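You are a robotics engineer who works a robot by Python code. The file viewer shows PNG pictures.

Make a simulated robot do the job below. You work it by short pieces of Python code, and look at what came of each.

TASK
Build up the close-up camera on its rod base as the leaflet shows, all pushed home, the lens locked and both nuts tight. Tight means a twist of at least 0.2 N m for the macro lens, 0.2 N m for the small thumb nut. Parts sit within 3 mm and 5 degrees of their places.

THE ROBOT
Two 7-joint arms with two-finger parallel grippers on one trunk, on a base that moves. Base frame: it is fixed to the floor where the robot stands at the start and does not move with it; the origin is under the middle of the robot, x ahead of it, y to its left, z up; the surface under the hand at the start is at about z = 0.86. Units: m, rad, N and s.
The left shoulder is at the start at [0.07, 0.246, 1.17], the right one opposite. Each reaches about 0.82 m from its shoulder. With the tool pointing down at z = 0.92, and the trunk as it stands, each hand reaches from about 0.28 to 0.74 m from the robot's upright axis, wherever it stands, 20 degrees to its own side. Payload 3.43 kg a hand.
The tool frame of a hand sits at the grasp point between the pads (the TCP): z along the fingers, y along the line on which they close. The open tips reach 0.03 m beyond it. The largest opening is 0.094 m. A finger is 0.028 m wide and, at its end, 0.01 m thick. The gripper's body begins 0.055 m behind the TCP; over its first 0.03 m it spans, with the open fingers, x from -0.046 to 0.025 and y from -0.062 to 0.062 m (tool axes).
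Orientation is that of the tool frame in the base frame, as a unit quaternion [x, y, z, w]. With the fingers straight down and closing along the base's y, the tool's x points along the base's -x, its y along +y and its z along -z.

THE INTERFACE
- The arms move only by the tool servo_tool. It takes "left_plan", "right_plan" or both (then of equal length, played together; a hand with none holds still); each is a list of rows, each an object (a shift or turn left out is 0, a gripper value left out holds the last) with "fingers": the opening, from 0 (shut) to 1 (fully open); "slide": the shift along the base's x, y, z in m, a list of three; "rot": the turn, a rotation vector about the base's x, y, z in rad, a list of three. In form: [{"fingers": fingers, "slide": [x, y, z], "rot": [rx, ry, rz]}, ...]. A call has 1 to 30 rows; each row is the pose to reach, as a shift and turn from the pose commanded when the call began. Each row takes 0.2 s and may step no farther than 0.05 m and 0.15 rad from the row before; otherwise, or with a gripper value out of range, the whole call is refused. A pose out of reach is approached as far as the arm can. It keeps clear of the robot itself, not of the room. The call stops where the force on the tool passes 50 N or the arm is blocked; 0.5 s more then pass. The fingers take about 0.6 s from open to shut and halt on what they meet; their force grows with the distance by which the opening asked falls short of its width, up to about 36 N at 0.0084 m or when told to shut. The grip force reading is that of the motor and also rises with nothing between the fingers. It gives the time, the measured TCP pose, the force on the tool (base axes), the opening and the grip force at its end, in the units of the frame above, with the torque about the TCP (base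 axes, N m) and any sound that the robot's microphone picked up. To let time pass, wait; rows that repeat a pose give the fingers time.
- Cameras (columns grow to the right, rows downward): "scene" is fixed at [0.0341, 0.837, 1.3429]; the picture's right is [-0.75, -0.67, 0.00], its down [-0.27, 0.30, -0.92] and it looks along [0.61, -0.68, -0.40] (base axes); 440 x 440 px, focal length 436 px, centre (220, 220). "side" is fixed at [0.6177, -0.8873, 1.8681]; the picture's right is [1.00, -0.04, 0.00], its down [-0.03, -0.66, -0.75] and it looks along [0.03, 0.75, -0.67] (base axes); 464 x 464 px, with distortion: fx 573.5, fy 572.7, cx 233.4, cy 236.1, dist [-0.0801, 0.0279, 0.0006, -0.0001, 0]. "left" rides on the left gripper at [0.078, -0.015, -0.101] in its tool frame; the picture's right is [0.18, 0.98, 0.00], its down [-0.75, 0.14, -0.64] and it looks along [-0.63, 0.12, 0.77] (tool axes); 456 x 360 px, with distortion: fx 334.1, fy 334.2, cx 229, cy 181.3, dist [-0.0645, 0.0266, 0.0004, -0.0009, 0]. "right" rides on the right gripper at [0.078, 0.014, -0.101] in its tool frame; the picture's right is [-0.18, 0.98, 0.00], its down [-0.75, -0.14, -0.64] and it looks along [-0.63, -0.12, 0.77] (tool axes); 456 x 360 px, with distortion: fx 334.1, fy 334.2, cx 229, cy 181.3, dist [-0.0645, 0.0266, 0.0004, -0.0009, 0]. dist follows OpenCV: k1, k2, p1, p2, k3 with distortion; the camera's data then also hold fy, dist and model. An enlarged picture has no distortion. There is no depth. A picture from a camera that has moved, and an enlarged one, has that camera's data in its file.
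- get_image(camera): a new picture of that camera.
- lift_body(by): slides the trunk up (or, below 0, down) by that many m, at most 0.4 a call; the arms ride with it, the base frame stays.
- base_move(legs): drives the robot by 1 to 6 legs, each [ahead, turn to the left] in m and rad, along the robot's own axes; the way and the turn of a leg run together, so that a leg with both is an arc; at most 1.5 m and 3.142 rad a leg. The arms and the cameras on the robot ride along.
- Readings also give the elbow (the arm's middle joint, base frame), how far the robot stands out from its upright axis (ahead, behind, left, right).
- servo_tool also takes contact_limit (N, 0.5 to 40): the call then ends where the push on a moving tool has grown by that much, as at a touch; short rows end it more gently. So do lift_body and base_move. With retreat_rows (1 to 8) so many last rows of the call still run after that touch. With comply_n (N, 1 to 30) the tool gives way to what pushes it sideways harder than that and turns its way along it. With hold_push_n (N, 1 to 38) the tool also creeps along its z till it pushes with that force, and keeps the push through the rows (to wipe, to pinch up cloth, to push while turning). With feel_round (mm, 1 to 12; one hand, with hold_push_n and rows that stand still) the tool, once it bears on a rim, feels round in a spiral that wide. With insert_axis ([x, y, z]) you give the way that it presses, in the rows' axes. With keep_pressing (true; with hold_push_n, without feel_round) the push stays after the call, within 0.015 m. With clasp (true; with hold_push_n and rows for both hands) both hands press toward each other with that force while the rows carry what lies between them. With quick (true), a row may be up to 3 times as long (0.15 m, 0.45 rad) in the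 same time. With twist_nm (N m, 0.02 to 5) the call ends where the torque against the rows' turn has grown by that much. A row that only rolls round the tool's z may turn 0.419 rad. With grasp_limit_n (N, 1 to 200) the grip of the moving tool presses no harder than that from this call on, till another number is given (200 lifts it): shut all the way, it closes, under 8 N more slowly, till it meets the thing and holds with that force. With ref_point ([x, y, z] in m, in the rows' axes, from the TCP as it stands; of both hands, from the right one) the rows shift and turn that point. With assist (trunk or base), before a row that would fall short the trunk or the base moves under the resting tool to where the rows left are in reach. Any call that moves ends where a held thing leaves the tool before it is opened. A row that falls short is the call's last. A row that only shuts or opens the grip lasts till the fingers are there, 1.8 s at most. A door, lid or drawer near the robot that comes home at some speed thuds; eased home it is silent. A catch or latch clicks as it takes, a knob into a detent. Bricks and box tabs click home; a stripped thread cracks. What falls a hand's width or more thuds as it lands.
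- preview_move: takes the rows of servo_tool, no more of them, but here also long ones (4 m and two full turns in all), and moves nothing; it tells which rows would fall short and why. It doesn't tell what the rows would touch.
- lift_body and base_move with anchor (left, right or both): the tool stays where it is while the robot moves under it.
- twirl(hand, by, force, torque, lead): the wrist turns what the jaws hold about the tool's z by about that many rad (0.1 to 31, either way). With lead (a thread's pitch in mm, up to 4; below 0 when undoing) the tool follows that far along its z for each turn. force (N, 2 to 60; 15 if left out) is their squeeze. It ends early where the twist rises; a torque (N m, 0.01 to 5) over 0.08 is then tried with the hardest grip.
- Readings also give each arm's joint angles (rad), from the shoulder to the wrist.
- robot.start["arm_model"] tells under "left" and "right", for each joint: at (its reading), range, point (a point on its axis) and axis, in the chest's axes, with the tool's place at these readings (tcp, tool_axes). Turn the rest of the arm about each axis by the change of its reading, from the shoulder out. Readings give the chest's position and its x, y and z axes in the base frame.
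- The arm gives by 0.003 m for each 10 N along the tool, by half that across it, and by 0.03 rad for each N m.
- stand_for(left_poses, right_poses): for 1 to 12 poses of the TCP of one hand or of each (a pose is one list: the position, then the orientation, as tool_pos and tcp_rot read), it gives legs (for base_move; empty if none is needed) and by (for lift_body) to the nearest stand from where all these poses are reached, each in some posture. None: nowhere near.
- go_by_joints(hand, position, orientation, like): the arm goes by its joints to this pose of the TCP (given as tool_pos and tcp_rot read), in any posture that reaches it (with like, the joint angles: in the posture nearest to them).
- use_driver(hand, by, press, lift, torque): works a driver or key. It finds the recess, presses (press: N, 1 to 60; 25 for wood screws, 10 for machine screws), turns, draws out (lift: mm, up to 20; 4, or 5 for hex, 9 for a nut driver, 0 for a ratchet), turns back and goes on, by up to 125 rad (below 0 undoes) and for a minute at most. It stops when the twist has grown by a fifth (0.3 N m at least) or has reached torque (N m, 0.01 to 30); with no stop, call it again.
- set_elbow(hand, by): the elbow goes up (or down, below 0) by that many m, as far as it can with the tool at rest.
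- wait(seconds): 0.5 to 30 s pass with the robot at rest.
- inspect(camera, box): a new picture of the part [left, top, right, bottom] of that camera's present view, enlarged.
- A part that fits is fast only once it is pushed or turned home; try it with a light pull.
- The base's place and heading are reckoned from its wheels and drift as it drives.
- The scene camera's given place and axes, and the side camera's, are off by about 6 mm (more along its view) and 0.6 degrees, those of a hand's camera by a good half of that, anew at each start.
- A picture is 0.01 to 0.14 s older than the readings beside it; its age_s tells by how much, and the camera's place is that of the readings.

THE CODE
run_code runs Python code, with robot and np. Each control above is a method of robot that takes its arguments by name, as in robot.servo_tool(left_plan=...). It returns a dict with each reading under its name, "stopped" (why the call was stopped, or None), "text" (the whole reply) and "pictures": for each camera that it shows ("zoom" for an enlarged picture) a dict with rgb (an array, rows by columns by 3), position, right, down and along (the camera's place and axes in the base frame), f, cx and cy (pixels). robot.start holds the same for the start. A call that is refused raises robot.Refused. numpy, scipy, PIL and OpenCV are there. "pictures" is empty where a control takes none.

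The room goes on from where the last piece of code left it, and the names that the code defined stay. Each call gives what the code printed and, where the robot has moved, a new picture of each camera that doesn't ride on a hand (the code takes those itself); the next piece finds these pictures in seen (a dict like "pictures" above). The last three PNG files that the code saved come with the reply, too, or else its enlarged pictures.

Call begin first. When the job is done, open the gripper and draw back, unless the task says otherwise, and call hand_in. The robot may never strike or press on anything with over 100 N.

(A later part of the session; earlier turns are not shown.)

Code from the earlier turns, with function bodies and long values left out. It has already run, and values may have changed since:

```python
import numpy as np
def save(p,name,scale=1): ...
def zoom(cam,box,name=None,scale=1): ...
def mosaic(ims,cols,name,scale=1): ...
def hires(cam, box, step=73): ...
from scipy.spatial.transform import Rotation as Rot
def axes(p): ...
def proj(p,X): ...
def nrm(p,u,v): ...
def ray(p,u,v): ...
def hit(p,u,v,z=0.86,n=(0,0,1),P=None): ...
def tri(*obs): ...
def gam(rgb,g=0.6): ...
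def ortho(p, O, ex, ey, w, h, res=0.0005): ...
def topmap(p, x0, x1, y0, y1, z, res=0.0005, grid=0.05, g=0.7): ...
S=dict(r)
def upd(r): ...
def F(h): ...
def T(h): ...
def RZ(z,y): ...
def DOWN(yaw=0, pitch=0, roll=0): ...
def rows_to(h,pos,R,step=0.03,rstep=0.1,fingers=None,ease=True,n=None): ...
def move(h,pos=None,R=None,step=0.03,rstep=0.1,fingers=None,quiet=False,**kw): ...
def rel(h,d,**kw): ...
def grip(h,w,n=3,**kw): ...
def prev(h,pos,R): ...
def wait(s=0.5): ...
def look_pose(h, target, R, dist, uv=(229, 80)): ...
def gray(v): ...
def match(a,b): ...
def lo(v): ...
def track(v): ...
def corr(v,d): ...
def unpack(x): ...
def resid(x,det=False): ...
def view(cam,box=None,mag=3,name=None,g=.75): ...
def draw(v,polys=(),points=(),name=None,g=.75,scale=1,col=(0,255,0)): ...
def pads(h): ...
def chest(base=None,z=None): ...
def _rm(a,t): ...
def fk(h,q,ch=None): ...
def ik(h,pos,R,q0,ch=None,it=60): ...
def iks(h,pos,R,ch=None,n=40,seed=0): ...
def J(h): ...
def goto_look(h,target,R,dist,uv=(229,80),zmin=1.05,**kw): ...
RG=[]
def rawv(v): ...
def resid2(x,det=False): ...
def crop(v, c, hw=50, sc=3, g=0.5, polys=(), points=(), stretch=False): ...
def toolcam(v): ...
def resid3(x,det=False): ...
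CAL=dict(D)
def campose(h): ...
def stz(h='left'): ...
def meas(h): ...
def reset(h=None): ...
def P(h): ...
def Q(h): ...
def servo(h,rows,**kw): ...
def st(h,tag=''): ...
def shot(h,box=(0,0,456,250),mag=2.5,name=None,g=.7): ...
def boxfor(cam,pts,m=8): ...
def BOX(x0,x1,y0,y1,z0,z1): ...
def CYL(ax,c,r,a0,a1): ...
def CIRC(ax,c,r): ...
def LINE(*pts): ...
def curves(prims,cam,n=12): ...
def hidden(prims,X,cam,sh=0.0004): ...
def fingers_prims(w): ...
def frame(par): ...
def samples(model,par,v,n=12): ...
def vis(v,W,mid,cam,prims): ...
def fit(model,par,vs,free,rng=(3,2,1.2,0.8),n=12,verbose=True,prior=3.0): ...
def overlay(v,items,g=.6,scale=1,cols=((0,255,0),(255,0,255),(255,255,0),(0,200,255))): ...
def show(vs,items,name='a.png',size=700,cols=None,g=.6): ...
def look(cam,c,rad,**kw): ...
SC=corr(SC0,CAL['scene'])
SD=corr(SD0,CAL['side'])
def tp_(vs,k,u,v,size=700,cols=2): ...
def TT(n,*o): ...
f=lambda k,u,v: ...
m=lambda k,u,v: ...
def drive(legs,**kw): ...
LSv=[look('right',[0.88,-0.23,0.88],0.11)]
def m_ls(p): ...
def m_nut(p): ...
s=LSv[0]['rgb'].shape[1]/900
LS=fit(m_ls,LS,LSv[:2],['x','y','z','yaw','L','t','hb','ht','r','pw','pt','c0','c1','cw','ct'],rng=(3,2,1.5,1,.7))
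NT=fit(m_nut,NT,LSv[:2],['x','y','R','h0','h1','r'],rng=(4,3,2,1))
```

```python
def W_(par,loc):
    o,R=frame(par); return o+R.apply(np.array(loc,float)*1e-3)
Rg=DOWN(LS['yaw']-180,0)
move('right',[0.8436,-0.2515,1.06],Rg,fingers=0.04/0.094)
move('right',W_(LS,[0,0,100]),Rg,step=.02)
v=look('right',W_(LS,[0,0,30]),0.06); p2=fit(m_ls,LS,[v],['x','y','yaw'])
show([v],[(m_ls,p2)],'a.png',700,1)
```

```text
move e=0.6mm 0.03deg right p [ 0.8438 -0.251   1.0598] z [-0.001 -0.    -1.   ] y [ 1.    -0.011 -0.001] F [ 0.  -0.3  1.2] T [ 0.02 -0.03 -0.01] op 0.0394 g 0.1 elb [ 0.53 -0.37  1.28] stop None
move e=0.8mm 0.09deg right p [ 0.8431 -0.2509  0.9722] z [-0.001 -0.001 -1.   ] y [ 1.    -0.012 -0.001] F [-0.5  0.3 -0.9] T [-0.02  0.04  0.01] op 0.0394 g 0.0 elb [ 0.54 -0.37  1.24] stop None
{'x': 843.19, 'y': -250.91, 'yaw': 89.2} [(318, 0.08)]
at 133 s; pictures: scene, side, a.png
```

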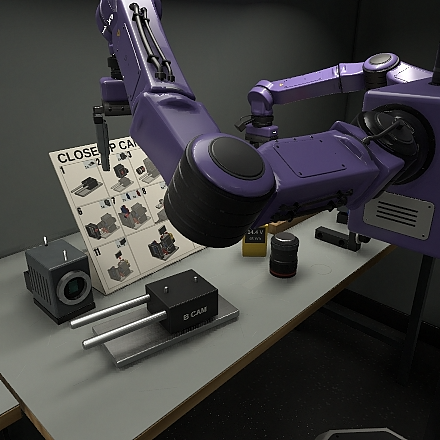

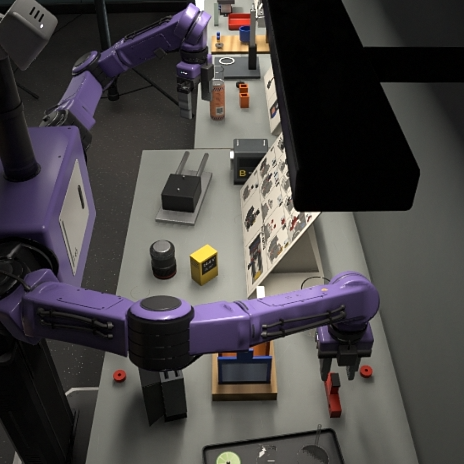

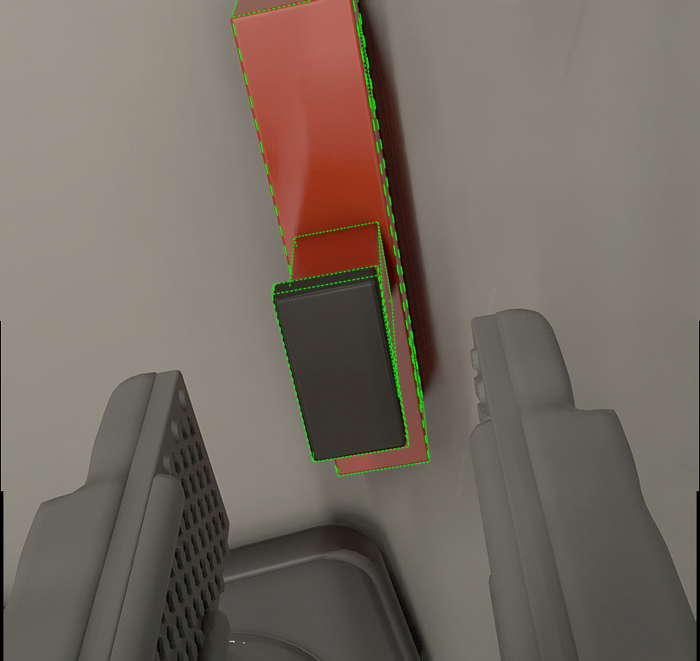

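```python
LS.update(x=843.3,y=-251.1,yaw=89.3)
move('right',W_(LS,[0,0,52]),Rg,step=.01,contact_limit=8)
wait(); F0=F('right')
grip('right',0.0,4)
rel('right',[0,0,0.03],step=.01); wait(); print('load',F('right')-F0)
rel('right',[0,0,0.15],step=.03)
def held(par,h):
    o,R=frame(par); return (Q(h).inv().apply(o-P(h)),Q(h).inv()*R)
def setpose(par,o,R):
    p=dict(par); p['x'],p['y'],p['z']=o*1e3; ex_=R.apply([1,0,0]); yaw=np.degrees(np.arctan2(ex_[1],ex_[0]))
    for _ in range(5):
        rv=np.degrees((Rot.from_euler('z',yaw,degrees=True).inv()*R).as_rotvec()); yaw+=rv[2]
    p['yaw']=yaw; p['rx'],p['ry']=rv[:2]; return p
def carried(par,h,G): return setpose(par,P(h)+Q(h).apply(G[0]),Q(h)*G[1])
def tool_for(G,o,R):
    q=R*G[1].inv(); return o-q.apply(G[0]),q
G=(np.array([0,0,0.052]),Rg.inv()*frame(LS)[1])
p2=carried(LS,'right',G); v=look('right',W_(p2,[0,0,20]),0.06); p2=fit(m_ls,p2,[v],['x','y','z','yaw','rx','ry'],prior=1); show([v],[(m_ls,p2)],'a.png',600,1); print(held(p2,'right')[0])
for yw in (0,-180): prev('right',[0.53,0.01,1.08],DOWN(yw+(0.01 if yw else 0),0))
```

```text
move e=0.3mm 0.07deg right p [ 0.8436 -0.2512  0.9239] z [-0.001 -0.    -1.   ] y [ 1.    -0.012 -0.001] F [ 0.1 -0.1  0.4] T [ 0.02  0.02 -0.02] op 0.0394 g 0.0 elb [ 0.54 -0.37  1.21] stop None
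grip right p [ 0.8436 -0.2512  0.9239] z [-0.001 -0.    -1.   ] y [ 1.    -0.012 -0.001] F [ 0.22 -0.06  0.62] T [0.   0.   0.04] op 0.0199 g 36.0 elb [ 0.54 -0.37  1.21] stop None
move e=0.1mm 0.00deg right p [ 0.8437 -0.2511  0.9539] z [-0.001 -0.    -1.   ] y [ 1.    -0.01  -0.001] F [ 0.6  0.7 -1.2] T [ 0.02 -0.01 -0.01] op 0.0199 g 36.4 elb [ 0.54 -0.37  1.23] stop None
load [-0.5   0.27 -1.31]
move e=0.3mm 0.00deg right p [ 0.8438 -0.2514  1.1041] z [-0.002 -0.001 -1.   ] y [ 1.    -0.007 -0.002] F [-0.2 -0.3 -0.7] T [0.01 0.01 0.02] op 0.0199 g 36.0 elb [ 0.53 -0.36  1.29] stop None
{'x': 843.36, 'y': -250.33, 'z': 1051.62, 'yaw': 89.15, 'rx': 0.37, 'ry': -0.62} [(230, 0.08)]
[ 0.0011 -0.0004  0.0525]
every row is in reach
every row is in reach
at 142 s; pictures: scene, side, a.png
```

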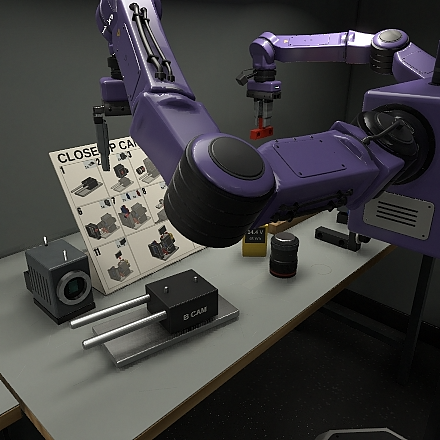

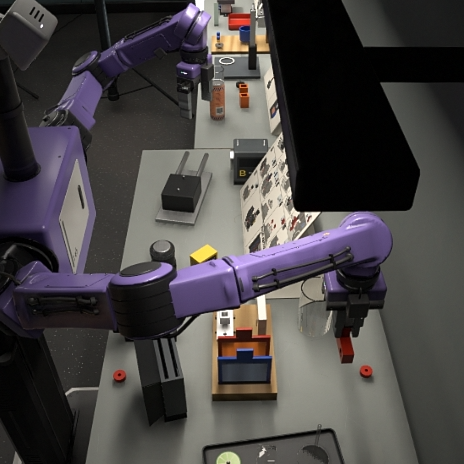

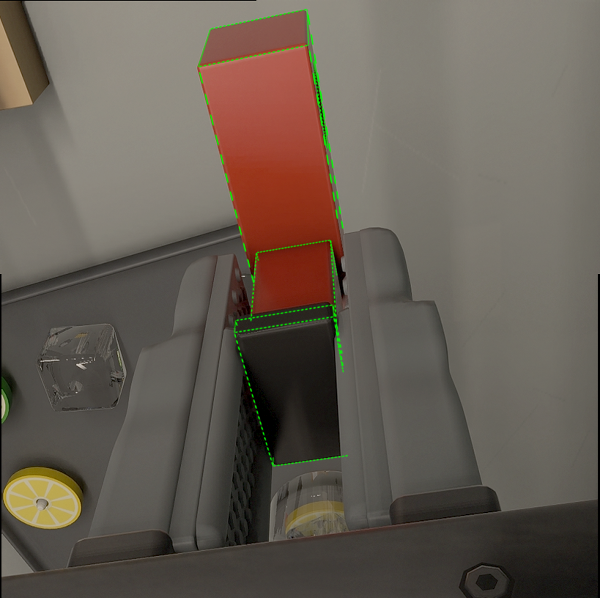

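```python
G=held(p2,'right')
o,R=tool_for(G,np.array([0.53,0.01,0.8719]),Rot.from_euler('z',180,degrees=True)); print(o,R.as_matrix().round(2))
move('right',[0.62,-0.05,1.11],DOWN(-45,0))
move('right',[o[0],o[1],1.08],R)
move('right',o+[0,0,0.012],R,step=.02)
v=shot('right',None or (0,0,456,260),2,'a.png')
```

```text
[0.5305 0.0102 0.9244] [[-1.   -0.01  0.01]
 [-0.01  1.    0.  ]
 [-0.01  0.   -1.  ]]
move e=0.3mm 0.07deg right p [ 0.6197 -0.0499  1.1099] z [ 0.001  0.    -1.   ] y [0.707 0.707 0.001] F [ 0.2  0.6 -1. ] T [0.02 0.02 0.03] op 0.0199 g 35.3 elb [ 0.5  -0.36  1.34] stop None
move e=0.7mm 0.14deg right p [0.5303 0.0098 1.0806] z [ 0.009  0.005 -1.   ] y [-0.008  1.     0.005] F [-0.3 -0.5 -0.6] T [ 0.   -0.01  0.02] op 0.0199 g 35.4 elb [ 0.52 -0.32  1.33] stop None
move e=0.9mm 0.14deg right p [0.5302 0.0096 0.9357] z [ 0.009  0.005 -1.   ] y [-0.007  1.     0.005] F [-0.3  0.2 -0.9] T [-0.01  0.    0.01] op 0.0199 g 36.3 elb [ 0.56 -0.29  1.27] stop None
at 149 s; pictures: scene, side, a.png
```

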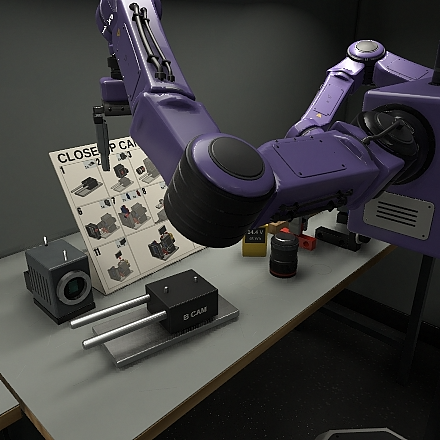

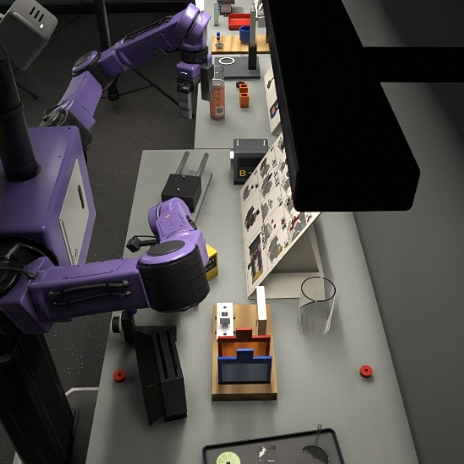

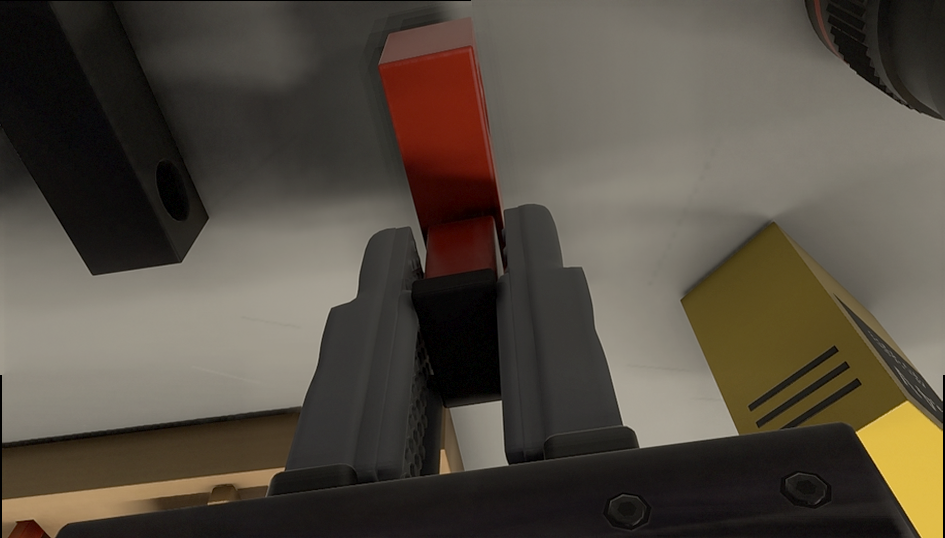

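```python
move('right',o+[0,0,-0.003],R,step=.002,contact_limit=3)
wait(); st('right')
grip('right',0.04,3)
rel('right',[0,0,0.15],step=.03)
LS=setpose(LS,np.array([0.53,0.01,0.8719]),Rot.from_euler('z',180,degrees=True))
Rn=DOWN(-5,22)
pn=W_(NT,[0,0,8])-Rn.apply([0,0,0.0235]); print(pn)
move('right',[0.75,-0.2,1.1],Rn)
prev('right',pn+[0,0,0.06],Rn)
```

```text
move e=2.9mm 0.43deg right p [0.5309 0.0116 0.9239] z [ 0.004  0.005 -1.   ] y [-0.009  1.     0.005] F [-0.4 -0.4 -0.4] T [0.   0.06 0.  ] op 0.0199 g 35.4 elb [ 0.56 -0.29  1.26] stop stopped in row 10 (right hand): the force on the tool changed by as much as was asked; the commanded pose now lies on the row's line, as far along as the tool got
   >> stopped in row 10 (right hand): the force on the tool changed by as much as was asked; the commanded pose now lies on the row's line, as far along as the tool got
 right p [0.5309 0.0116 0.9239] z [ 0.004  0.005 -1.   ] y [-0.009  1.     0.005] F [ 0.26 -0.23  0.74] T [ 0.05  0.06 -0.02] op 0.0199 g 36.6 elb [ 0.56 -0.29  1.27] stop None
grip right p [0.5309 0.0116 0.9239] z [ 0.004  0.005 -1.   ] y [-0.009  1.     0.005] F [-0.12  0.21  0.24] T [-0.02  0.    0.01] op 0.0401 g 0.1 elb [ 0.56 -0.29  1.27] stop None
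move e=0.5mm 0.00deg right p [0.5311 0.0114 1.0742] z [ 0.01   0.005 -1.   ] y [-0.008  1.     0.005] F [-0.1  0.4  0. ] T [0.   0.01 0.02] op 0.0401 g 0.1 elb [ 0.52 -0.32  1.33] stop None
[ 0.9144 -0.1979  0.8896]
move e=0.8mm 0.20deg right p [ 0.7501 -0.2008  1.1003] z [ 0.376 -0.033 -0.926] y [0.089 0.996 0.001] F [0.1 0.5 0.1] T [ 0.    0.   -0.01] op 0.0401 g 0.0 elb [ 0.45 -0.45  1.31] stop None
every row is in reach
at 158 s; pictures: scene, side
```

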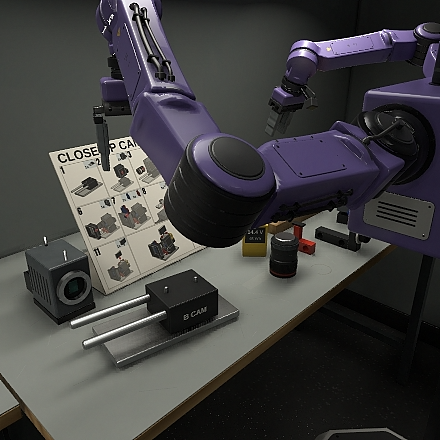

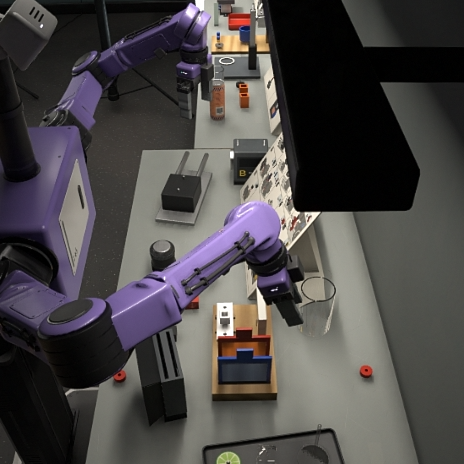

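```python
Rn=DOWN(-5,15)
def nut_grasp(NT,Rn,clear=0.002):
    zt=Rn.apply([0,0,1]); xt=Rn.apply([1,0,0]); ztcp=NT['z']*1e-3+clear+0.014*abs(xt[2])-0.03*zt[2]
    c=W_(NT,[0,0,11]); return c-zt*((c[2]-ztcp)/zt[2])
pn=nut_grasp(NT,Rn); print(pn)
move('right',[0.88,-0.198,1.06],Rn,fingers=0.05/0.094)
move('right',pn+[0,0,0.035],Rn,step=.02)
v=look('right',W_(NT,[0,0,10]),0.04); p2=fit(m_nut,NT,[v],['x','y']); show([v],[(m_nut,p2)],'a.png',500,1)
```

```text
[ 0.9169 -0.1981  0.8944]
move e=0.3mm 0.14deg right p [ 0.88   -0.1983  1.0599] z [ 0.258 -0.024 -0.966] y [ 0.089  0.996 -0.001] F [-0.6 -0.3  1.1] T [ 0.01 -0.01 -0.01] op 0.0499 g 0.0 elb [ 0.54 -0.35  1.28] stop None
move e=0.9mm 0.16deg right p [ 0.9169 -0.1974  0.9289] z [ 0.257 -0.023 -0.966] y [ 0.085  0.996 -0.001] F [-0.6 -0.1 -0.3] T [-0.01 -0.01  0.01] op 0.0499 g 0.1 elb [ 0.56 -0.31  1.2 ] stop None
{'x': 924.22, 'y': -198.43} [(115, 0.1)]
at 162 s; pictures: scene, side, a.png
```

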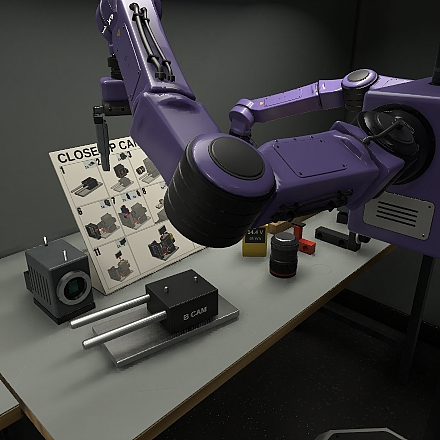

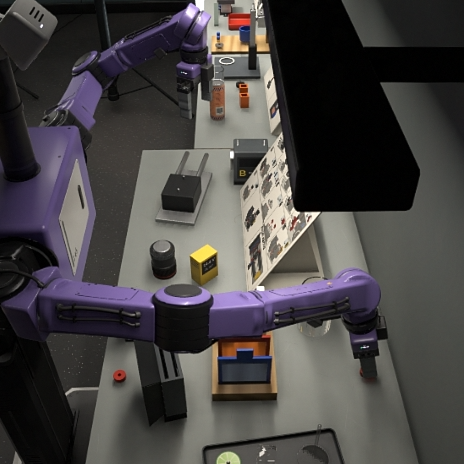

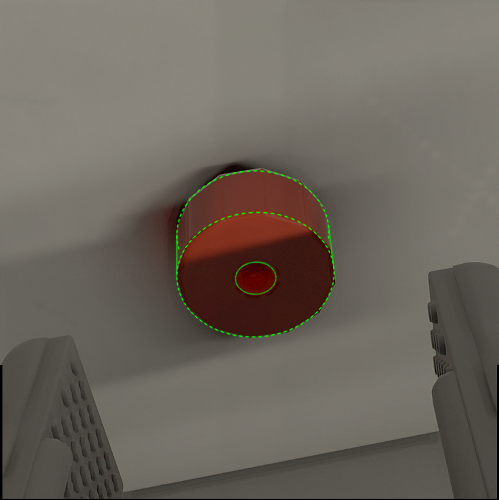

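```python
NT.update(x=923.8,y=-198.5)
pn=nut_grasp(NT,Rn)
move('right',pn,Rn,step=.006,contact_limit=6)
grip('right',0.0,4,grasp_limit_n=20)
G=held(NT,'right')
rel('right',[0,0,0.03],step=.01)
move('right',[0.86,-0.2,1.08],Rn)
p2=carried(NT,'right',G); v=look('right',W_(p2,[0,0,10]),0.04); p2=fit(m_nut,p2,[v],['x','y','rx','ry'],prior=1); show([v],[(m_nut,p2)],'a.png',400,1)
o,R=tool_for(G,np.array([0.61,0.215,0.8598]),Rot.from_euler('z',-25,degrees=True)); print(o,R.as_matrix().round(2))
move('right',[0.62,-0.02,1.08],R)
move('right',[o[0],o[1],1.06],R)
move('right',o+[0,0,0.01],R,step=.02)
```

```text
move e=0.3mm 0.10deg right p [ 0.9174 -0.1982  0.8945] z [ 0.257 -0.023 -0.966] y [ 0.086  0.996 -0.001] F [ 0.   0.7 -0.2] T [ 0.01 -0.01  0.  ] op 0.0499 g 0.2 elb [ 0.57 -0.31  1.18] stop None
grip right p [ 0.9174 -0.1982  0.8945] z [ 0.257 -0.023 -0.966] y [ 0.086  0.996 -0.001] F [-0.33 -0.06  0.02] T [ 0.02 -0.01  0.03] op 0.0237 g 16.9 elb [ 0.57 -0.31  1.18] stop None
move e=0.1mm 0.00deg right p [ 0.9175 -0.1982  0.9244] z [ 0.258 -0.023 -0.966] y [ 0.086  0.996 -0.   ] F [-0.4  1.2  0. ] T [ 0.02 -0.02 -0.03] op 0.0237 g 17.2 elb [ 0.56 -0.31  1.19] stop None
move e=0.7mm 0.10deg right p [ 0.8595 -0.2005  1.0798] z [ 0.259 -0.022 -0.966] y [0.088 0.996 0.001] F [ 0.7  0.7 -0.2] T [0.02 0.   0.01] op 0.0237 g 16.9 elb [ 0.52 -0.37  1.29] stop None
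{'x': 864.3, 'y': -200.74, 'rx': 0.51, 'ry': 1.1} [(74, 0.08)]
[0.6043 0.2179 0.8945] [[-0.84  0.5   0.22]
 [ 0.48  0.87 -0.13]
 [-0.26 -0.   -0.97]]
move e=0.6mm 0.06deg right p [ 0.6203 -0.0195  1.0801] z [ 0.224 -0.129 -0.966] y [ 0.499  0.866 -0.   ] F [0.8 0.3 0. ] T [-0.03 -0.01 -0.01] op 0.0237 g 17.4 elb [ 0.51 -0.31  1.35] stop None
move e=19.6mm 0.20deg right p [0.6046 0.1985 1.0624] z [ 0.224 -0.13  -0.966] y [ 0.502  0.865 -0.   ] F [ 0.8 -0.2  0.7] T [0.04 0.02 0.01] op 0.0237 g 17.8 elb [ 0.53 -0.11  1.27] stop None
   >> right hand out of reach, approached as far as the arm can: row 9 (row 9: the arm would meet the robot's body; short by 0.011 m and 0.0 rad)
move e=76.3mm 0.35deg right p [0.6042 0.2084 0.9802] z [ 0.226 -0.125 -0.966] y [0.495 0.869 0.003] F [0.2 0.2 0.1] T [-0.03  0.01 -0.03] op 0.0237 g 17.0 elb [ 0.53 -0.1   1.17] stop None
   >> right hand out of reach, approached as far as the arm can: row 6 (row 6: joint 2 at its end (1 is at the shoulder); short by 0.018 m and 0.0 rad)
at 178 s; pictures: scene, side, a.png
```

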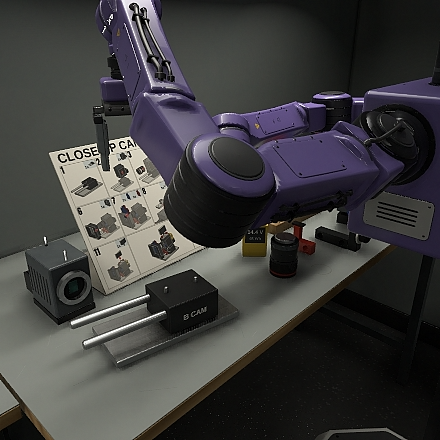

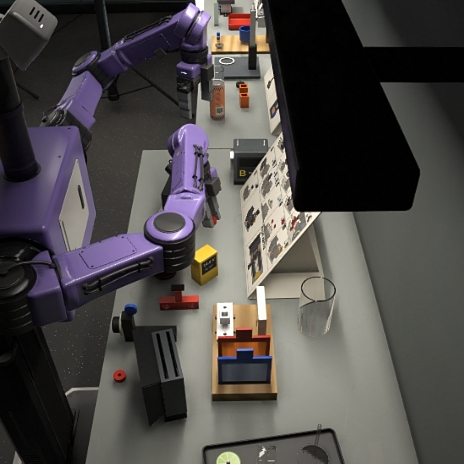

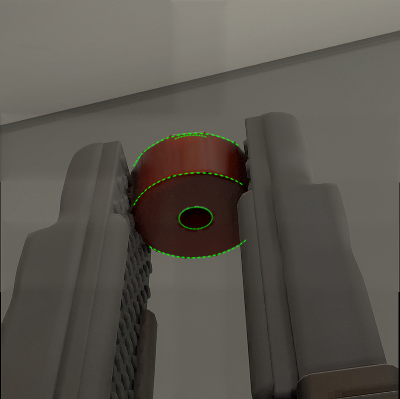

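```python
GN=held(p2,'right') if False else G
move('right',[0.60,0.1,1.1],None)
move('right',[0.60,-0.18,1.16],DOWN(-20,10))
drive([[-0.10,0]])
drive([[0,np.pi/2],[0.32,0],[0,-np.pi/2]])
st('left'); st('right'); print(S['stands out'],S['trunk travel left (down, up)'])
```

```text
move e=0.7mm 0.00deg right p [0.6005 0.0996 1.1003] z [ 0.226 -0.125 -0.966] y [0.495 0.869 0.004] F [-0.3 -0.2  0.2] T [-0.01  0.04 -0.03] op 0.0237 g 17.3 elb [ 0.57 -0.21  1.24] stop None
move e=0.3mm 0.21deg right p [ 0.5999 -0.1801  1.1602] z [ 0.162 -0.06  -0.985] y [ 0.345  0.939 -0.001] F [0.2 0.5 0.6] T [-0.01  0.01  0.  ] op 0.0237 g 17.2 elb [ 0.46 -0.47  1.24] stop None
base [0.1113, -0.0026, 0.001] chest [0.1142, 0.0002, 1.1846] stop None
base [0.1199, 0.3236, -0.004] chest [0.1195, 0.3243, 1.183] stop None
 left p [0.4891 0.7452 1.1766] z [ 0.004 -0.001 -1.   ] y [0.503 0.864 0.001] F [ 0.7 -0.8  0. ] T [ 0.01  0.01 -0.03] op 0.0935 g 0.1 elb [0.22 0.86 1.2 ] stop None
 right p [0.5065 0.1408 1.1606] z [ 0.16  -0.062 -0.985] y [ 0.353  0.936 -0.001] F [ 0.4 -0.1 -1.4] T [ 0.   -0.02 -0.03] op 0.0237 g 16.8 elb [ 0.36 -0.15  1.24] stop None
[0.425, 0.272, 0.599, 0.537] [-0.764, 0.076]
at 195 s; pictures: scene, side
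```

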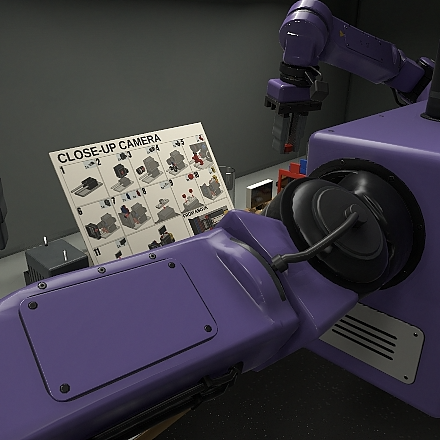

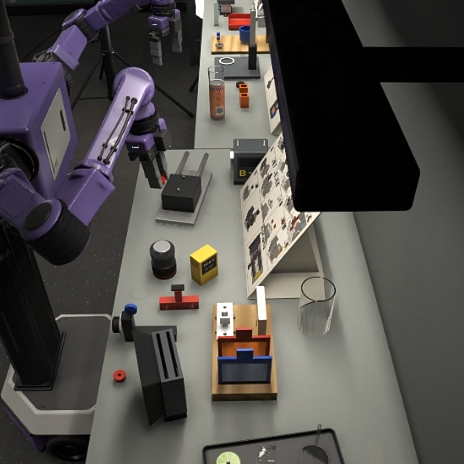

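```python
o,R=tool_for(GN,np.array([0.61,0.215,0.8598]),Rot.from_euler('z',-10,degrees=True))
move('right',[o[0],o[1],1.06],R)
v=shot('right',(0,0,456,260),2); draw(v,[],[[0.61,0.215,0.86],[0.693,0.4425,0.862]],'a.png')
```

```text
move e=0.9mm 0.06deg right p [0.6035 0.2158 1.0593] z [ 0.249 -0.066 -0.966] y [ 0.256  0.967 -0.   ] F [ 0.3  0.1 -0.8] T [ 0.    0.02 -0.03] op 0.0237 g 16.6 elb [ 0.44 -0.08  1.2 ] stop None
at 197 s; pictures: scene, side, a.png
```

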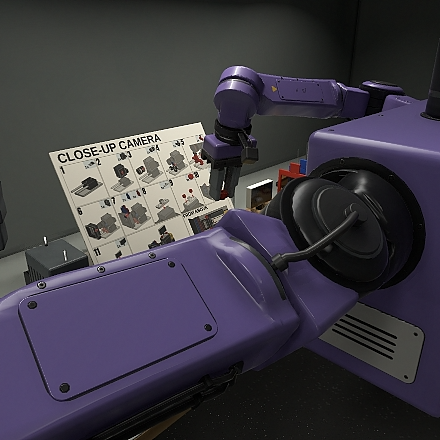

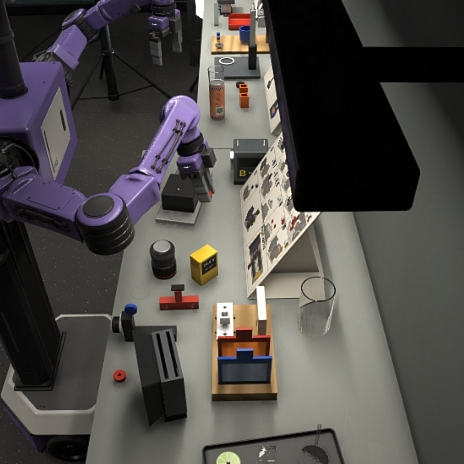

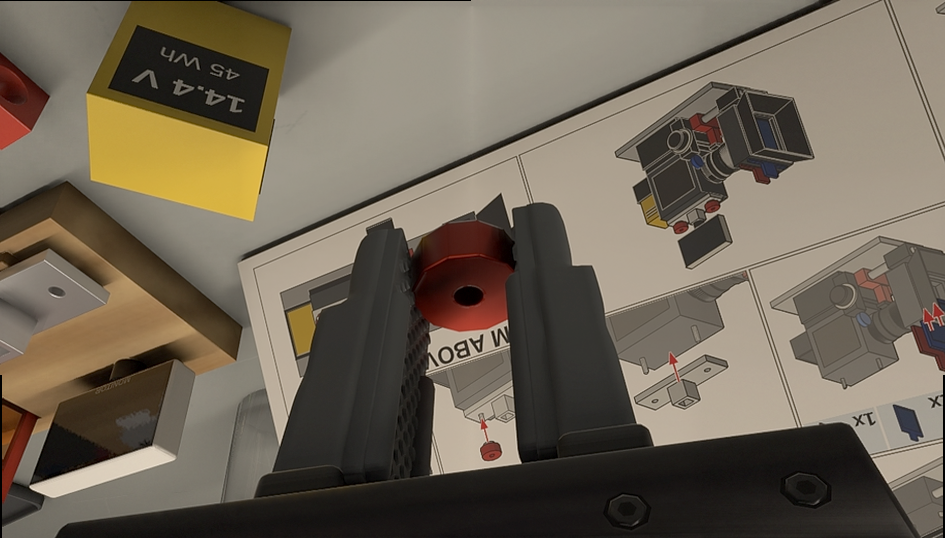

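```python
print(hit(v,291,27),hit(v,243,262))
move('right',o+[0,0,0.01],R,step=.02,contact_limit=8)
move('right',o+[0,0,-0.003],R,step=.0015,contact_limit=2.5)
grip('right',0.05,3)
rel('right',[0,0,0.05],step=.02)
NT2=dict(NT,x=610,y=215)
v=look('right',W_(NT2,[0,0,10]),0.04); NT2=fit(m_nut,NT2,[v],['x','y']); show([v],[(m_nut,NT2)],'a.png',400,1)
rel('right',[0,0,0.12],fingers=1)
```

```text
[0.6088 0.1424 0.86  ] [0.7051 0.0344 0.86  ]
move e=0.6mm 0.07deg right p [0.6043 0.2163 0.9044] z [ 0.249 -0.066 -0.966] y [ 0.257  0.966 -0.   ] F [ 0.4 -0.2  0.3] T [-0.02  0.02  0.01] op 0.0237 g 17.8 elb [ 0.43 -0.08  1.12] stop None
move e=3.3mm 0.06deg right p [0.604  0.2178 0.8944] z [ 0.25  -0.066 -0.966] y [0.257 0.966 0.   ] F [0.3 0.  1.1] T [ 0.01 -0.02  0.02] op 0.0237 g 17.0 elb [ 0.43 -0.08  1.12] stop stopped in row 10 (right hand): the force on the tool changed by as much as was asked; the commanded pose now lies on the row's line, as far along as the tool got
   >> stopped in row 10 (right hand): the force on the tool changed by as much as was asked; the commanded pose now lies on the row's line, as far along as the tool got
grip right p [0.604  0.2178 0.8944] z [ 0.25  -0.066 -0.966] y [0.257 0.966 0.   ] F [ 0.08 -0.35  0.15] T [0.02 0.   0.04] op 0.0497 g 0.1 elb [ 0.43 -0.08  1.12] stop None
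move e=1.0mm 0.00deg right p [0.6032 0.2173 0.9443] z [ 0.25  -0.066 -0.966] y [0.256 0.967 0.   ] F [-0.5 -0.6  0.9] T [ 0.01 -0.02 -0.01] op 0.0497 g 0.0 elb [ 0.43 -0.08  1.14] stop None
{'x': 608.85, 'y': 216.09} [(115, 0.09)]
move e=0.5mm 0.00deg right p [0.6036 0.217  1.0643] z [ 0.25  -0.066 -0.966] y [0.256 0.967 0.001] F [-0.2  0.3  0.3] T [ 0.01 -0.01 -0.01] op 0.0937 g 0.0 elb [ 0.43 -0.08  1.21] stop None
at 210 s; pictures: scene, side, a.png
```

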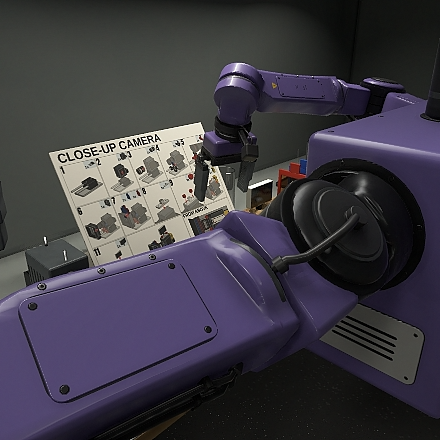

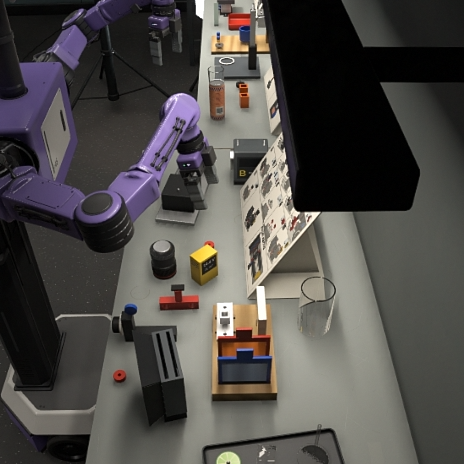

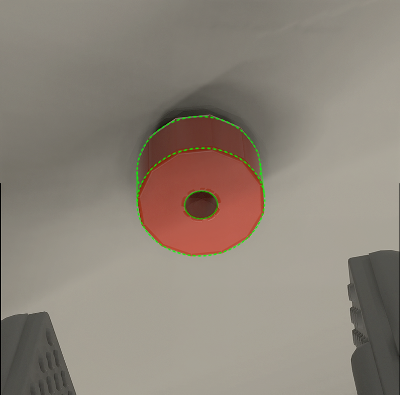

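```python
move('right',[0.5,0.08,1.13],DOWN(-20,0))
def m_rig(p): return [BOX(-p['bw'],p['bw'],-p['bl'],0,-p['bb'],p['bt']),CYL(1,[30,0,0],p['rr'],0,p['rl']),CYL(1,[-30,0,0],p['rr'],0,p['rl']),
   BOX(-p['pw'],p['pw'],-p['p0'],p['p1'],-p['bb']-p['ph'],-p['bb']),CYL(2,[0,-p['n1'],0],p['nr'],p['bt'],p['bt']+p['nh']),CYL(2,[0,-p['n2'],0],p['nr'],p['bt'],p['bt']+p['nh']),
   CIRC(2,[0,-p['n1'],p['bt']+p['nt']],p['nr2']),CIRC(2,[0,-p['n2'],p['bt']+p['nt']],p['nr2'])]
RIG=dict(x=538.6,y=441.3,z=912,yaw=-13.6,bw=44,bl=98,bb=42,bt=15,rr=7.5,rl=140,pw=55,p0=135,p1=100,ph=10,n1=19,n2=79,nr=4,nh=7,nt=9,nr2=2)
old=[corr(dict(rawv(v),rgb=v['rgb']),CAL['left']) for v in RG]
for v,w in zip(old,RG): v['hands']=[(w['tp'],w['tq'],0.094)]
def sub(v,c,rad):
    u=proj(v,np.array(c,float)); rr=int(rad*v['f']/((np.array(c)-v['position'])@v['along'])); x0,y0=max(0,int(u[0])-rr),max(0,int(u[1])-rr)
    w={k:t for k,t in v.items() if k!='_G'}; w['rgb']=v['rgb'][y0:int(u[1])+rr,x0:int(u[0])+rr].copy(); w['cx']=v['cx']-x0; w['cy']=v['cy']-y0; return w
old+= [sub(SC,[0.54,0.44,0.9],0.17),sub(SD,[0.54,0.44,0.9],0.17)]
R0=fit(m_rig,RIG,old,['x','y','z','yaw'],rng=(5,4,3))
R0=fit(m_rig,R0,old,['x','y','z','yaw','bw','bl','bb','bt','rl','pw','p0','p1','ph','n1','n2'],rng=(6,4,3,2,1.5),prior=8)
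R0=fit(m_rig,R0,old,['x','y','z','yaw','bw','bl','bb','bt','rr','rl','pw','p0','p1','ph','n1','n2','nr','nh','nt','nr2'],rng=(1.5,1,1))
show(old,[(m_rig,R0)],'a.png',850)
```

```text
move e=0.5mm 0.07deg right p [0.5004 0.0802 1.1301] z [ 0. -0. -1.] y [ 0.343  0.939 -0.   ] F [-0.7 -0.3  0.8] T [ 0.01  0.02 -0.03] op 0.0937 g 0.1 elb [ 0.32 -0.18  1.22] stop None
{'x': 537.93, 'y': 440.94, 'z': 914.21, 'yaw': -12.41} [(416, 0.25), (389, 0.31), (575, 0.32), (523, 0.28)]
{'x': 538.17, 'y': 441.34, 'z': 910.88, 'yaw': -12.59, 'bw': 44.03, 'bl': 97.95, 'bb': 34.86, 'bt': 18.6, 'rl': 137.52, 'pw': 53.21, 'p0': 137.39, 'p1': 99.27, 'ph': 12.18, 'n1': 19.43, 'n2': 79.0} [(431, 0.11), (397, 0.12), (568, 0.15), (506, 0.19)]
{'x': 538.15, 'y': 441.27, 'z': 910.83, 'yaw': -12.56, 'bw': 44.05, 'bl': 97.93, 'bb': 34.5, 'bt': 18.65, 'rr': 7.29, 'rl': 137.57, 'pw': 53.22, 'p0': 137.0, 'p1': 99.43, 'ph': 12.69, 'n1': 19.44, 'n2': 79.08, 'nr': 3.82, 'nh': 5.66, 'nt': 9.75, 'nr2': 1.86} [(432, 0.07), (379, 0.12), (556, 0.12), (512, 0.1)]
at 213 s; pictures: scene, side, a.png
```

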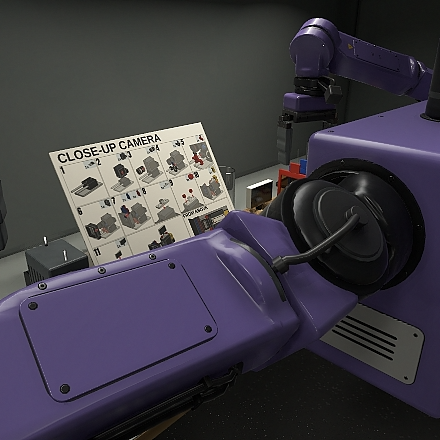

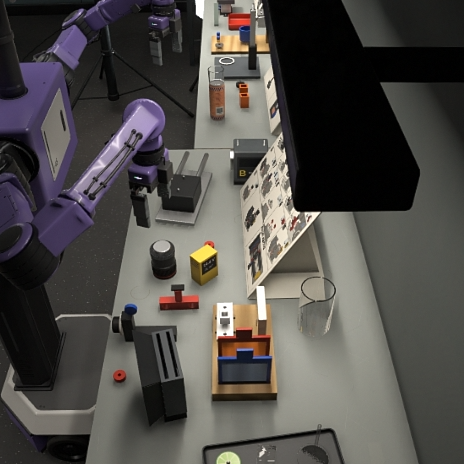

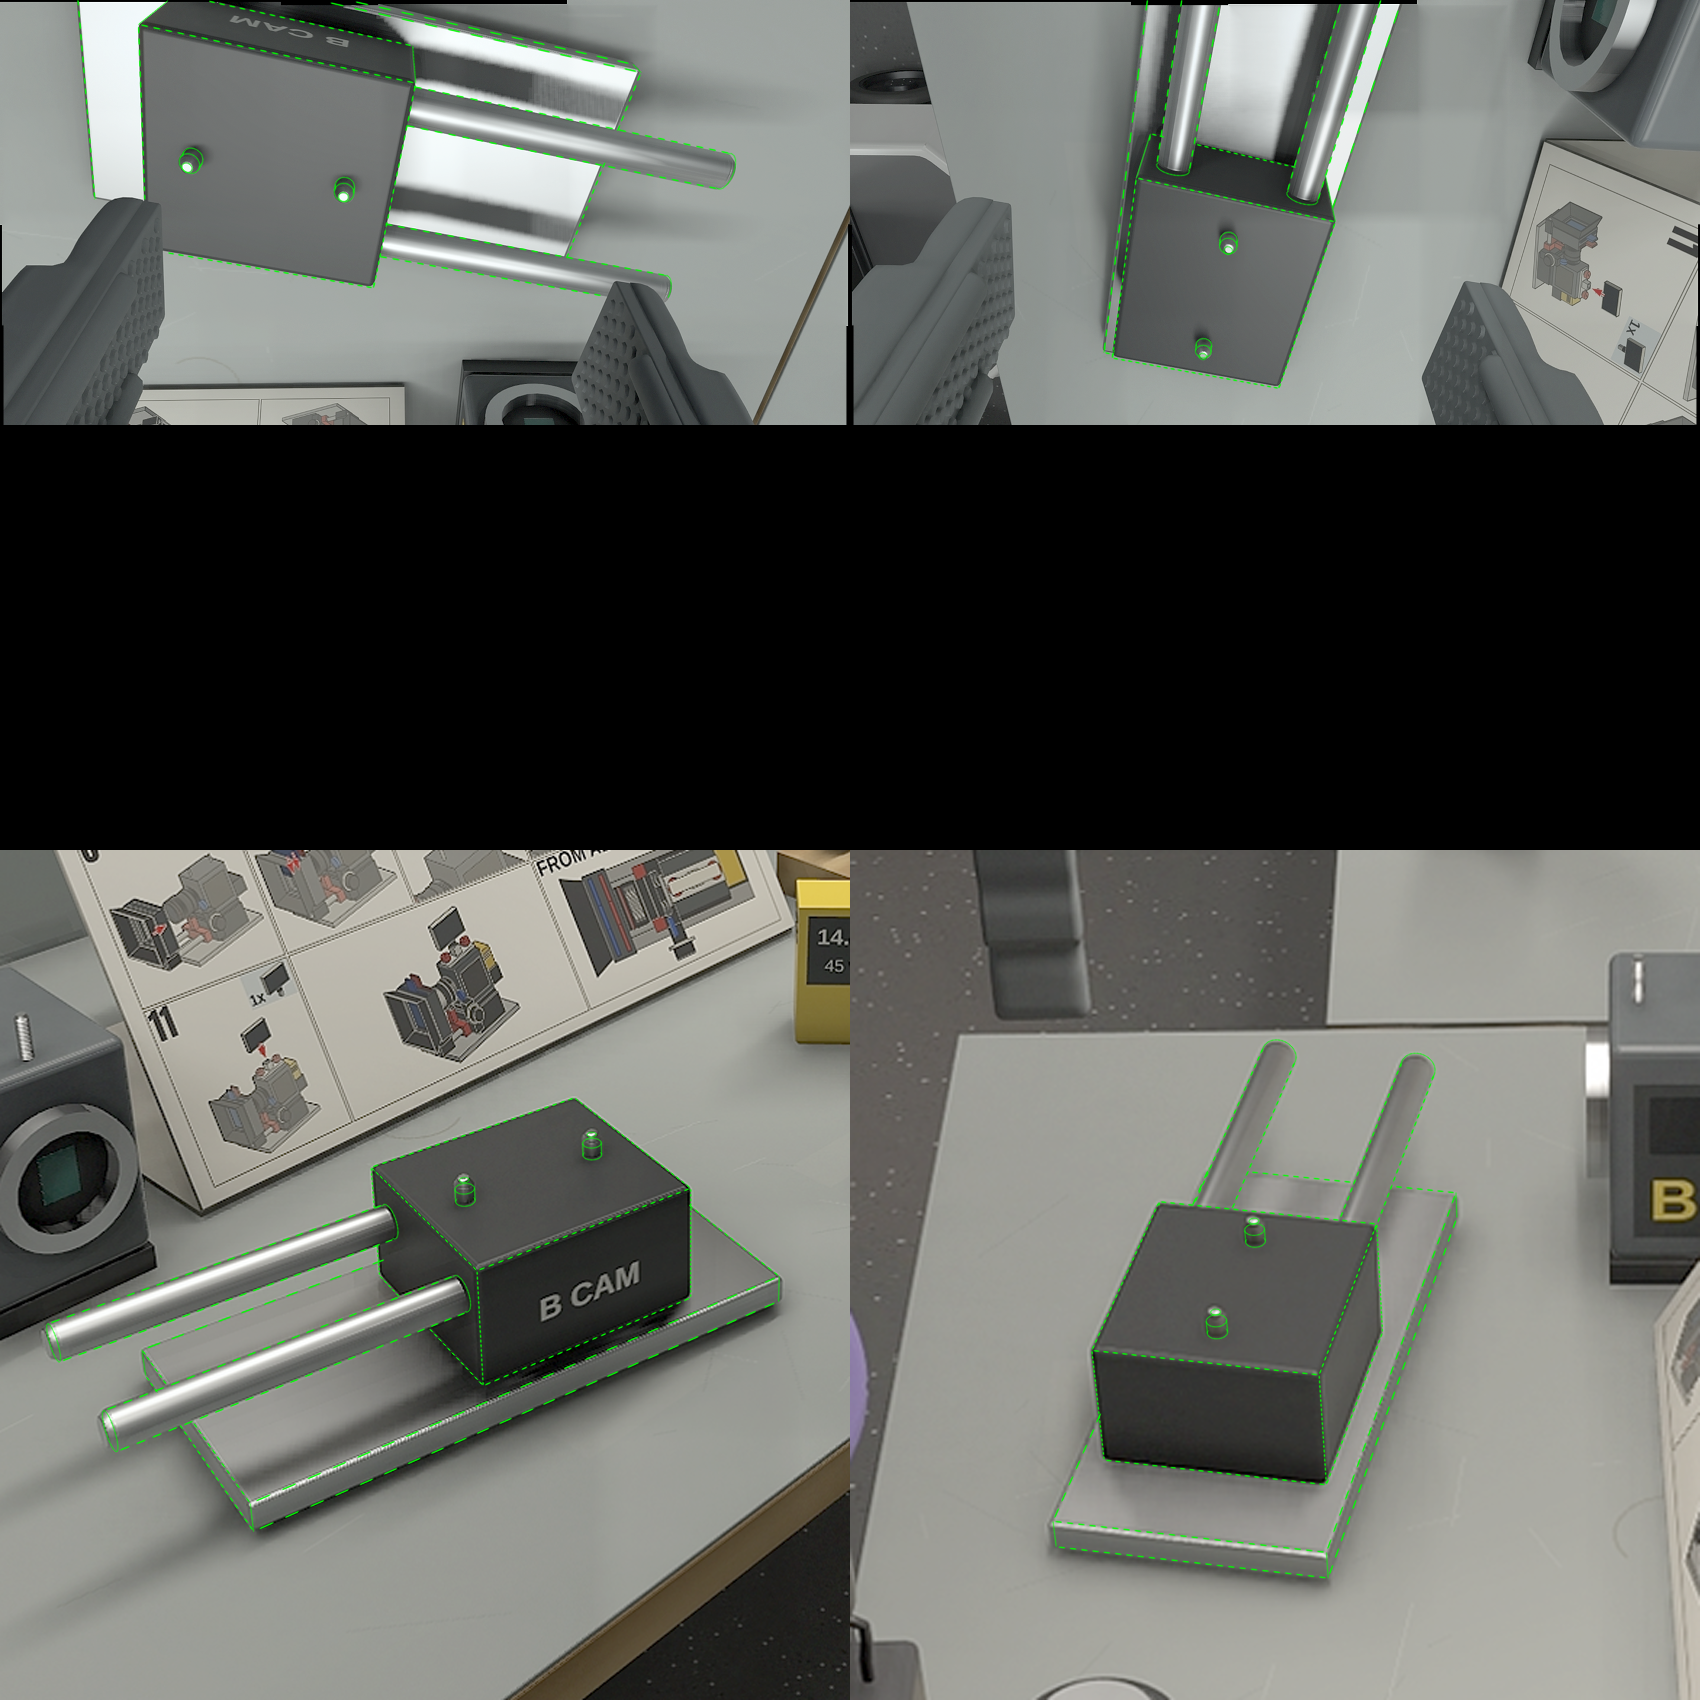

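```python
CBc=[0.745,0.52,0.93]; RGc=[0.55,0.45,0.91]
move('left',[0.52,0.55,1.14],DOWN(-12,0))
RV=[]; CV=[]
goto_look('left',RGc,DOWN(-12,0),0.34,uv=(229,70)); st('left'); RV.append(look('left',RGc,0.15,px=1000))
goto_look('left',CBc,DOWN(0,5),0.33,uv=(229,90)); st('left'); CV.append(look('left',CBc,0.10))
goto_look('left',CBc,DOWN(-70,5),0.33,uv=(229,90)); st('left'); CV.append(look('left',CBc,0.10))
goto_look('left',RGc,DOWN(-102,0),0.34,uv=(229,90)); st('left'); RV.append(look('left',RGc,0.15,px=1000))
RIG=dict(R0); RIG['x']+=14; RIG['y']+=10
RIG=fit(m_rig,RIG,RV,['x','y','yaw'],rng=(10,8,5,3),prior=10)
RIG=fit(m_rig,RIG,RV,['x','y','z','yaw'],rng=(3,2,1,1))
show(RV,[(m_rig,RIG)],'a.png'); show(CV,[],'b.png',800)
```

```text
move e=0.8mm 0.12deg left p [0.5204 0.5507 1.1402] z [-0.002 -0.    -1.   ] y [ 0.207  0.978 -0.001] F [0.  0.9 0.3] T [-0.03  0.01 -0.03] op 0.0935 g 0.0 elb [0.33 0.82 1.26] stop None
 left p [0.5045 0.4505 1.1254] z [-0.001  0.001 -1.   ] y [0.208 0.978 0.001] F [ 0.2  -0.01 -0.13] T [0.   0.02 0.02] op 0.0935 g 0.1 elb [0.38 0.76 1.29] stop None
 left p [0.6711 0.5088 1.1236] z [ 0.087  0.001 -0.996] y [0.002 1.    0.001] F [-0.31  0.11 -0.13] T [-0.01  0.01 -0.01] op 0.0935 g 0.0 elb [0.41 0.74 1.27] stop None
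 left p [0.7088 0.5863 1.1232] z [ 0.029 -0.082 -0.996] y [ 0.94   0.342 -0.   ] F [ 0.12 -0.32  0.25] T [-0.02  0.01 -0.01] op 0.0935 g 0.1 elb [0.42 0.75 1.22] stop None
 left p [0.5513 0.5127 1.1176] z [-0.001 -0.001 -1.   ] y [ 0.978 -0.209 -0.   ] F [-0.19 -0.06 -0.09] T [-0.01  0.   -0.02] op 0.0935 g 0.1 elb [0.38 0.79 1.22] stop None
{'x': 542.88, 'y': 450.03, 'yaw': -11.44} [(434, 0.23), (412, 0.09)]
{'x': 542.82, 'y': 450.07, 'z': 909.63, 'yaw': -11.69} [(438, 0.06), (414, 0.13)]
at 226 s; pictures: scene, side, a.png, b.png
```

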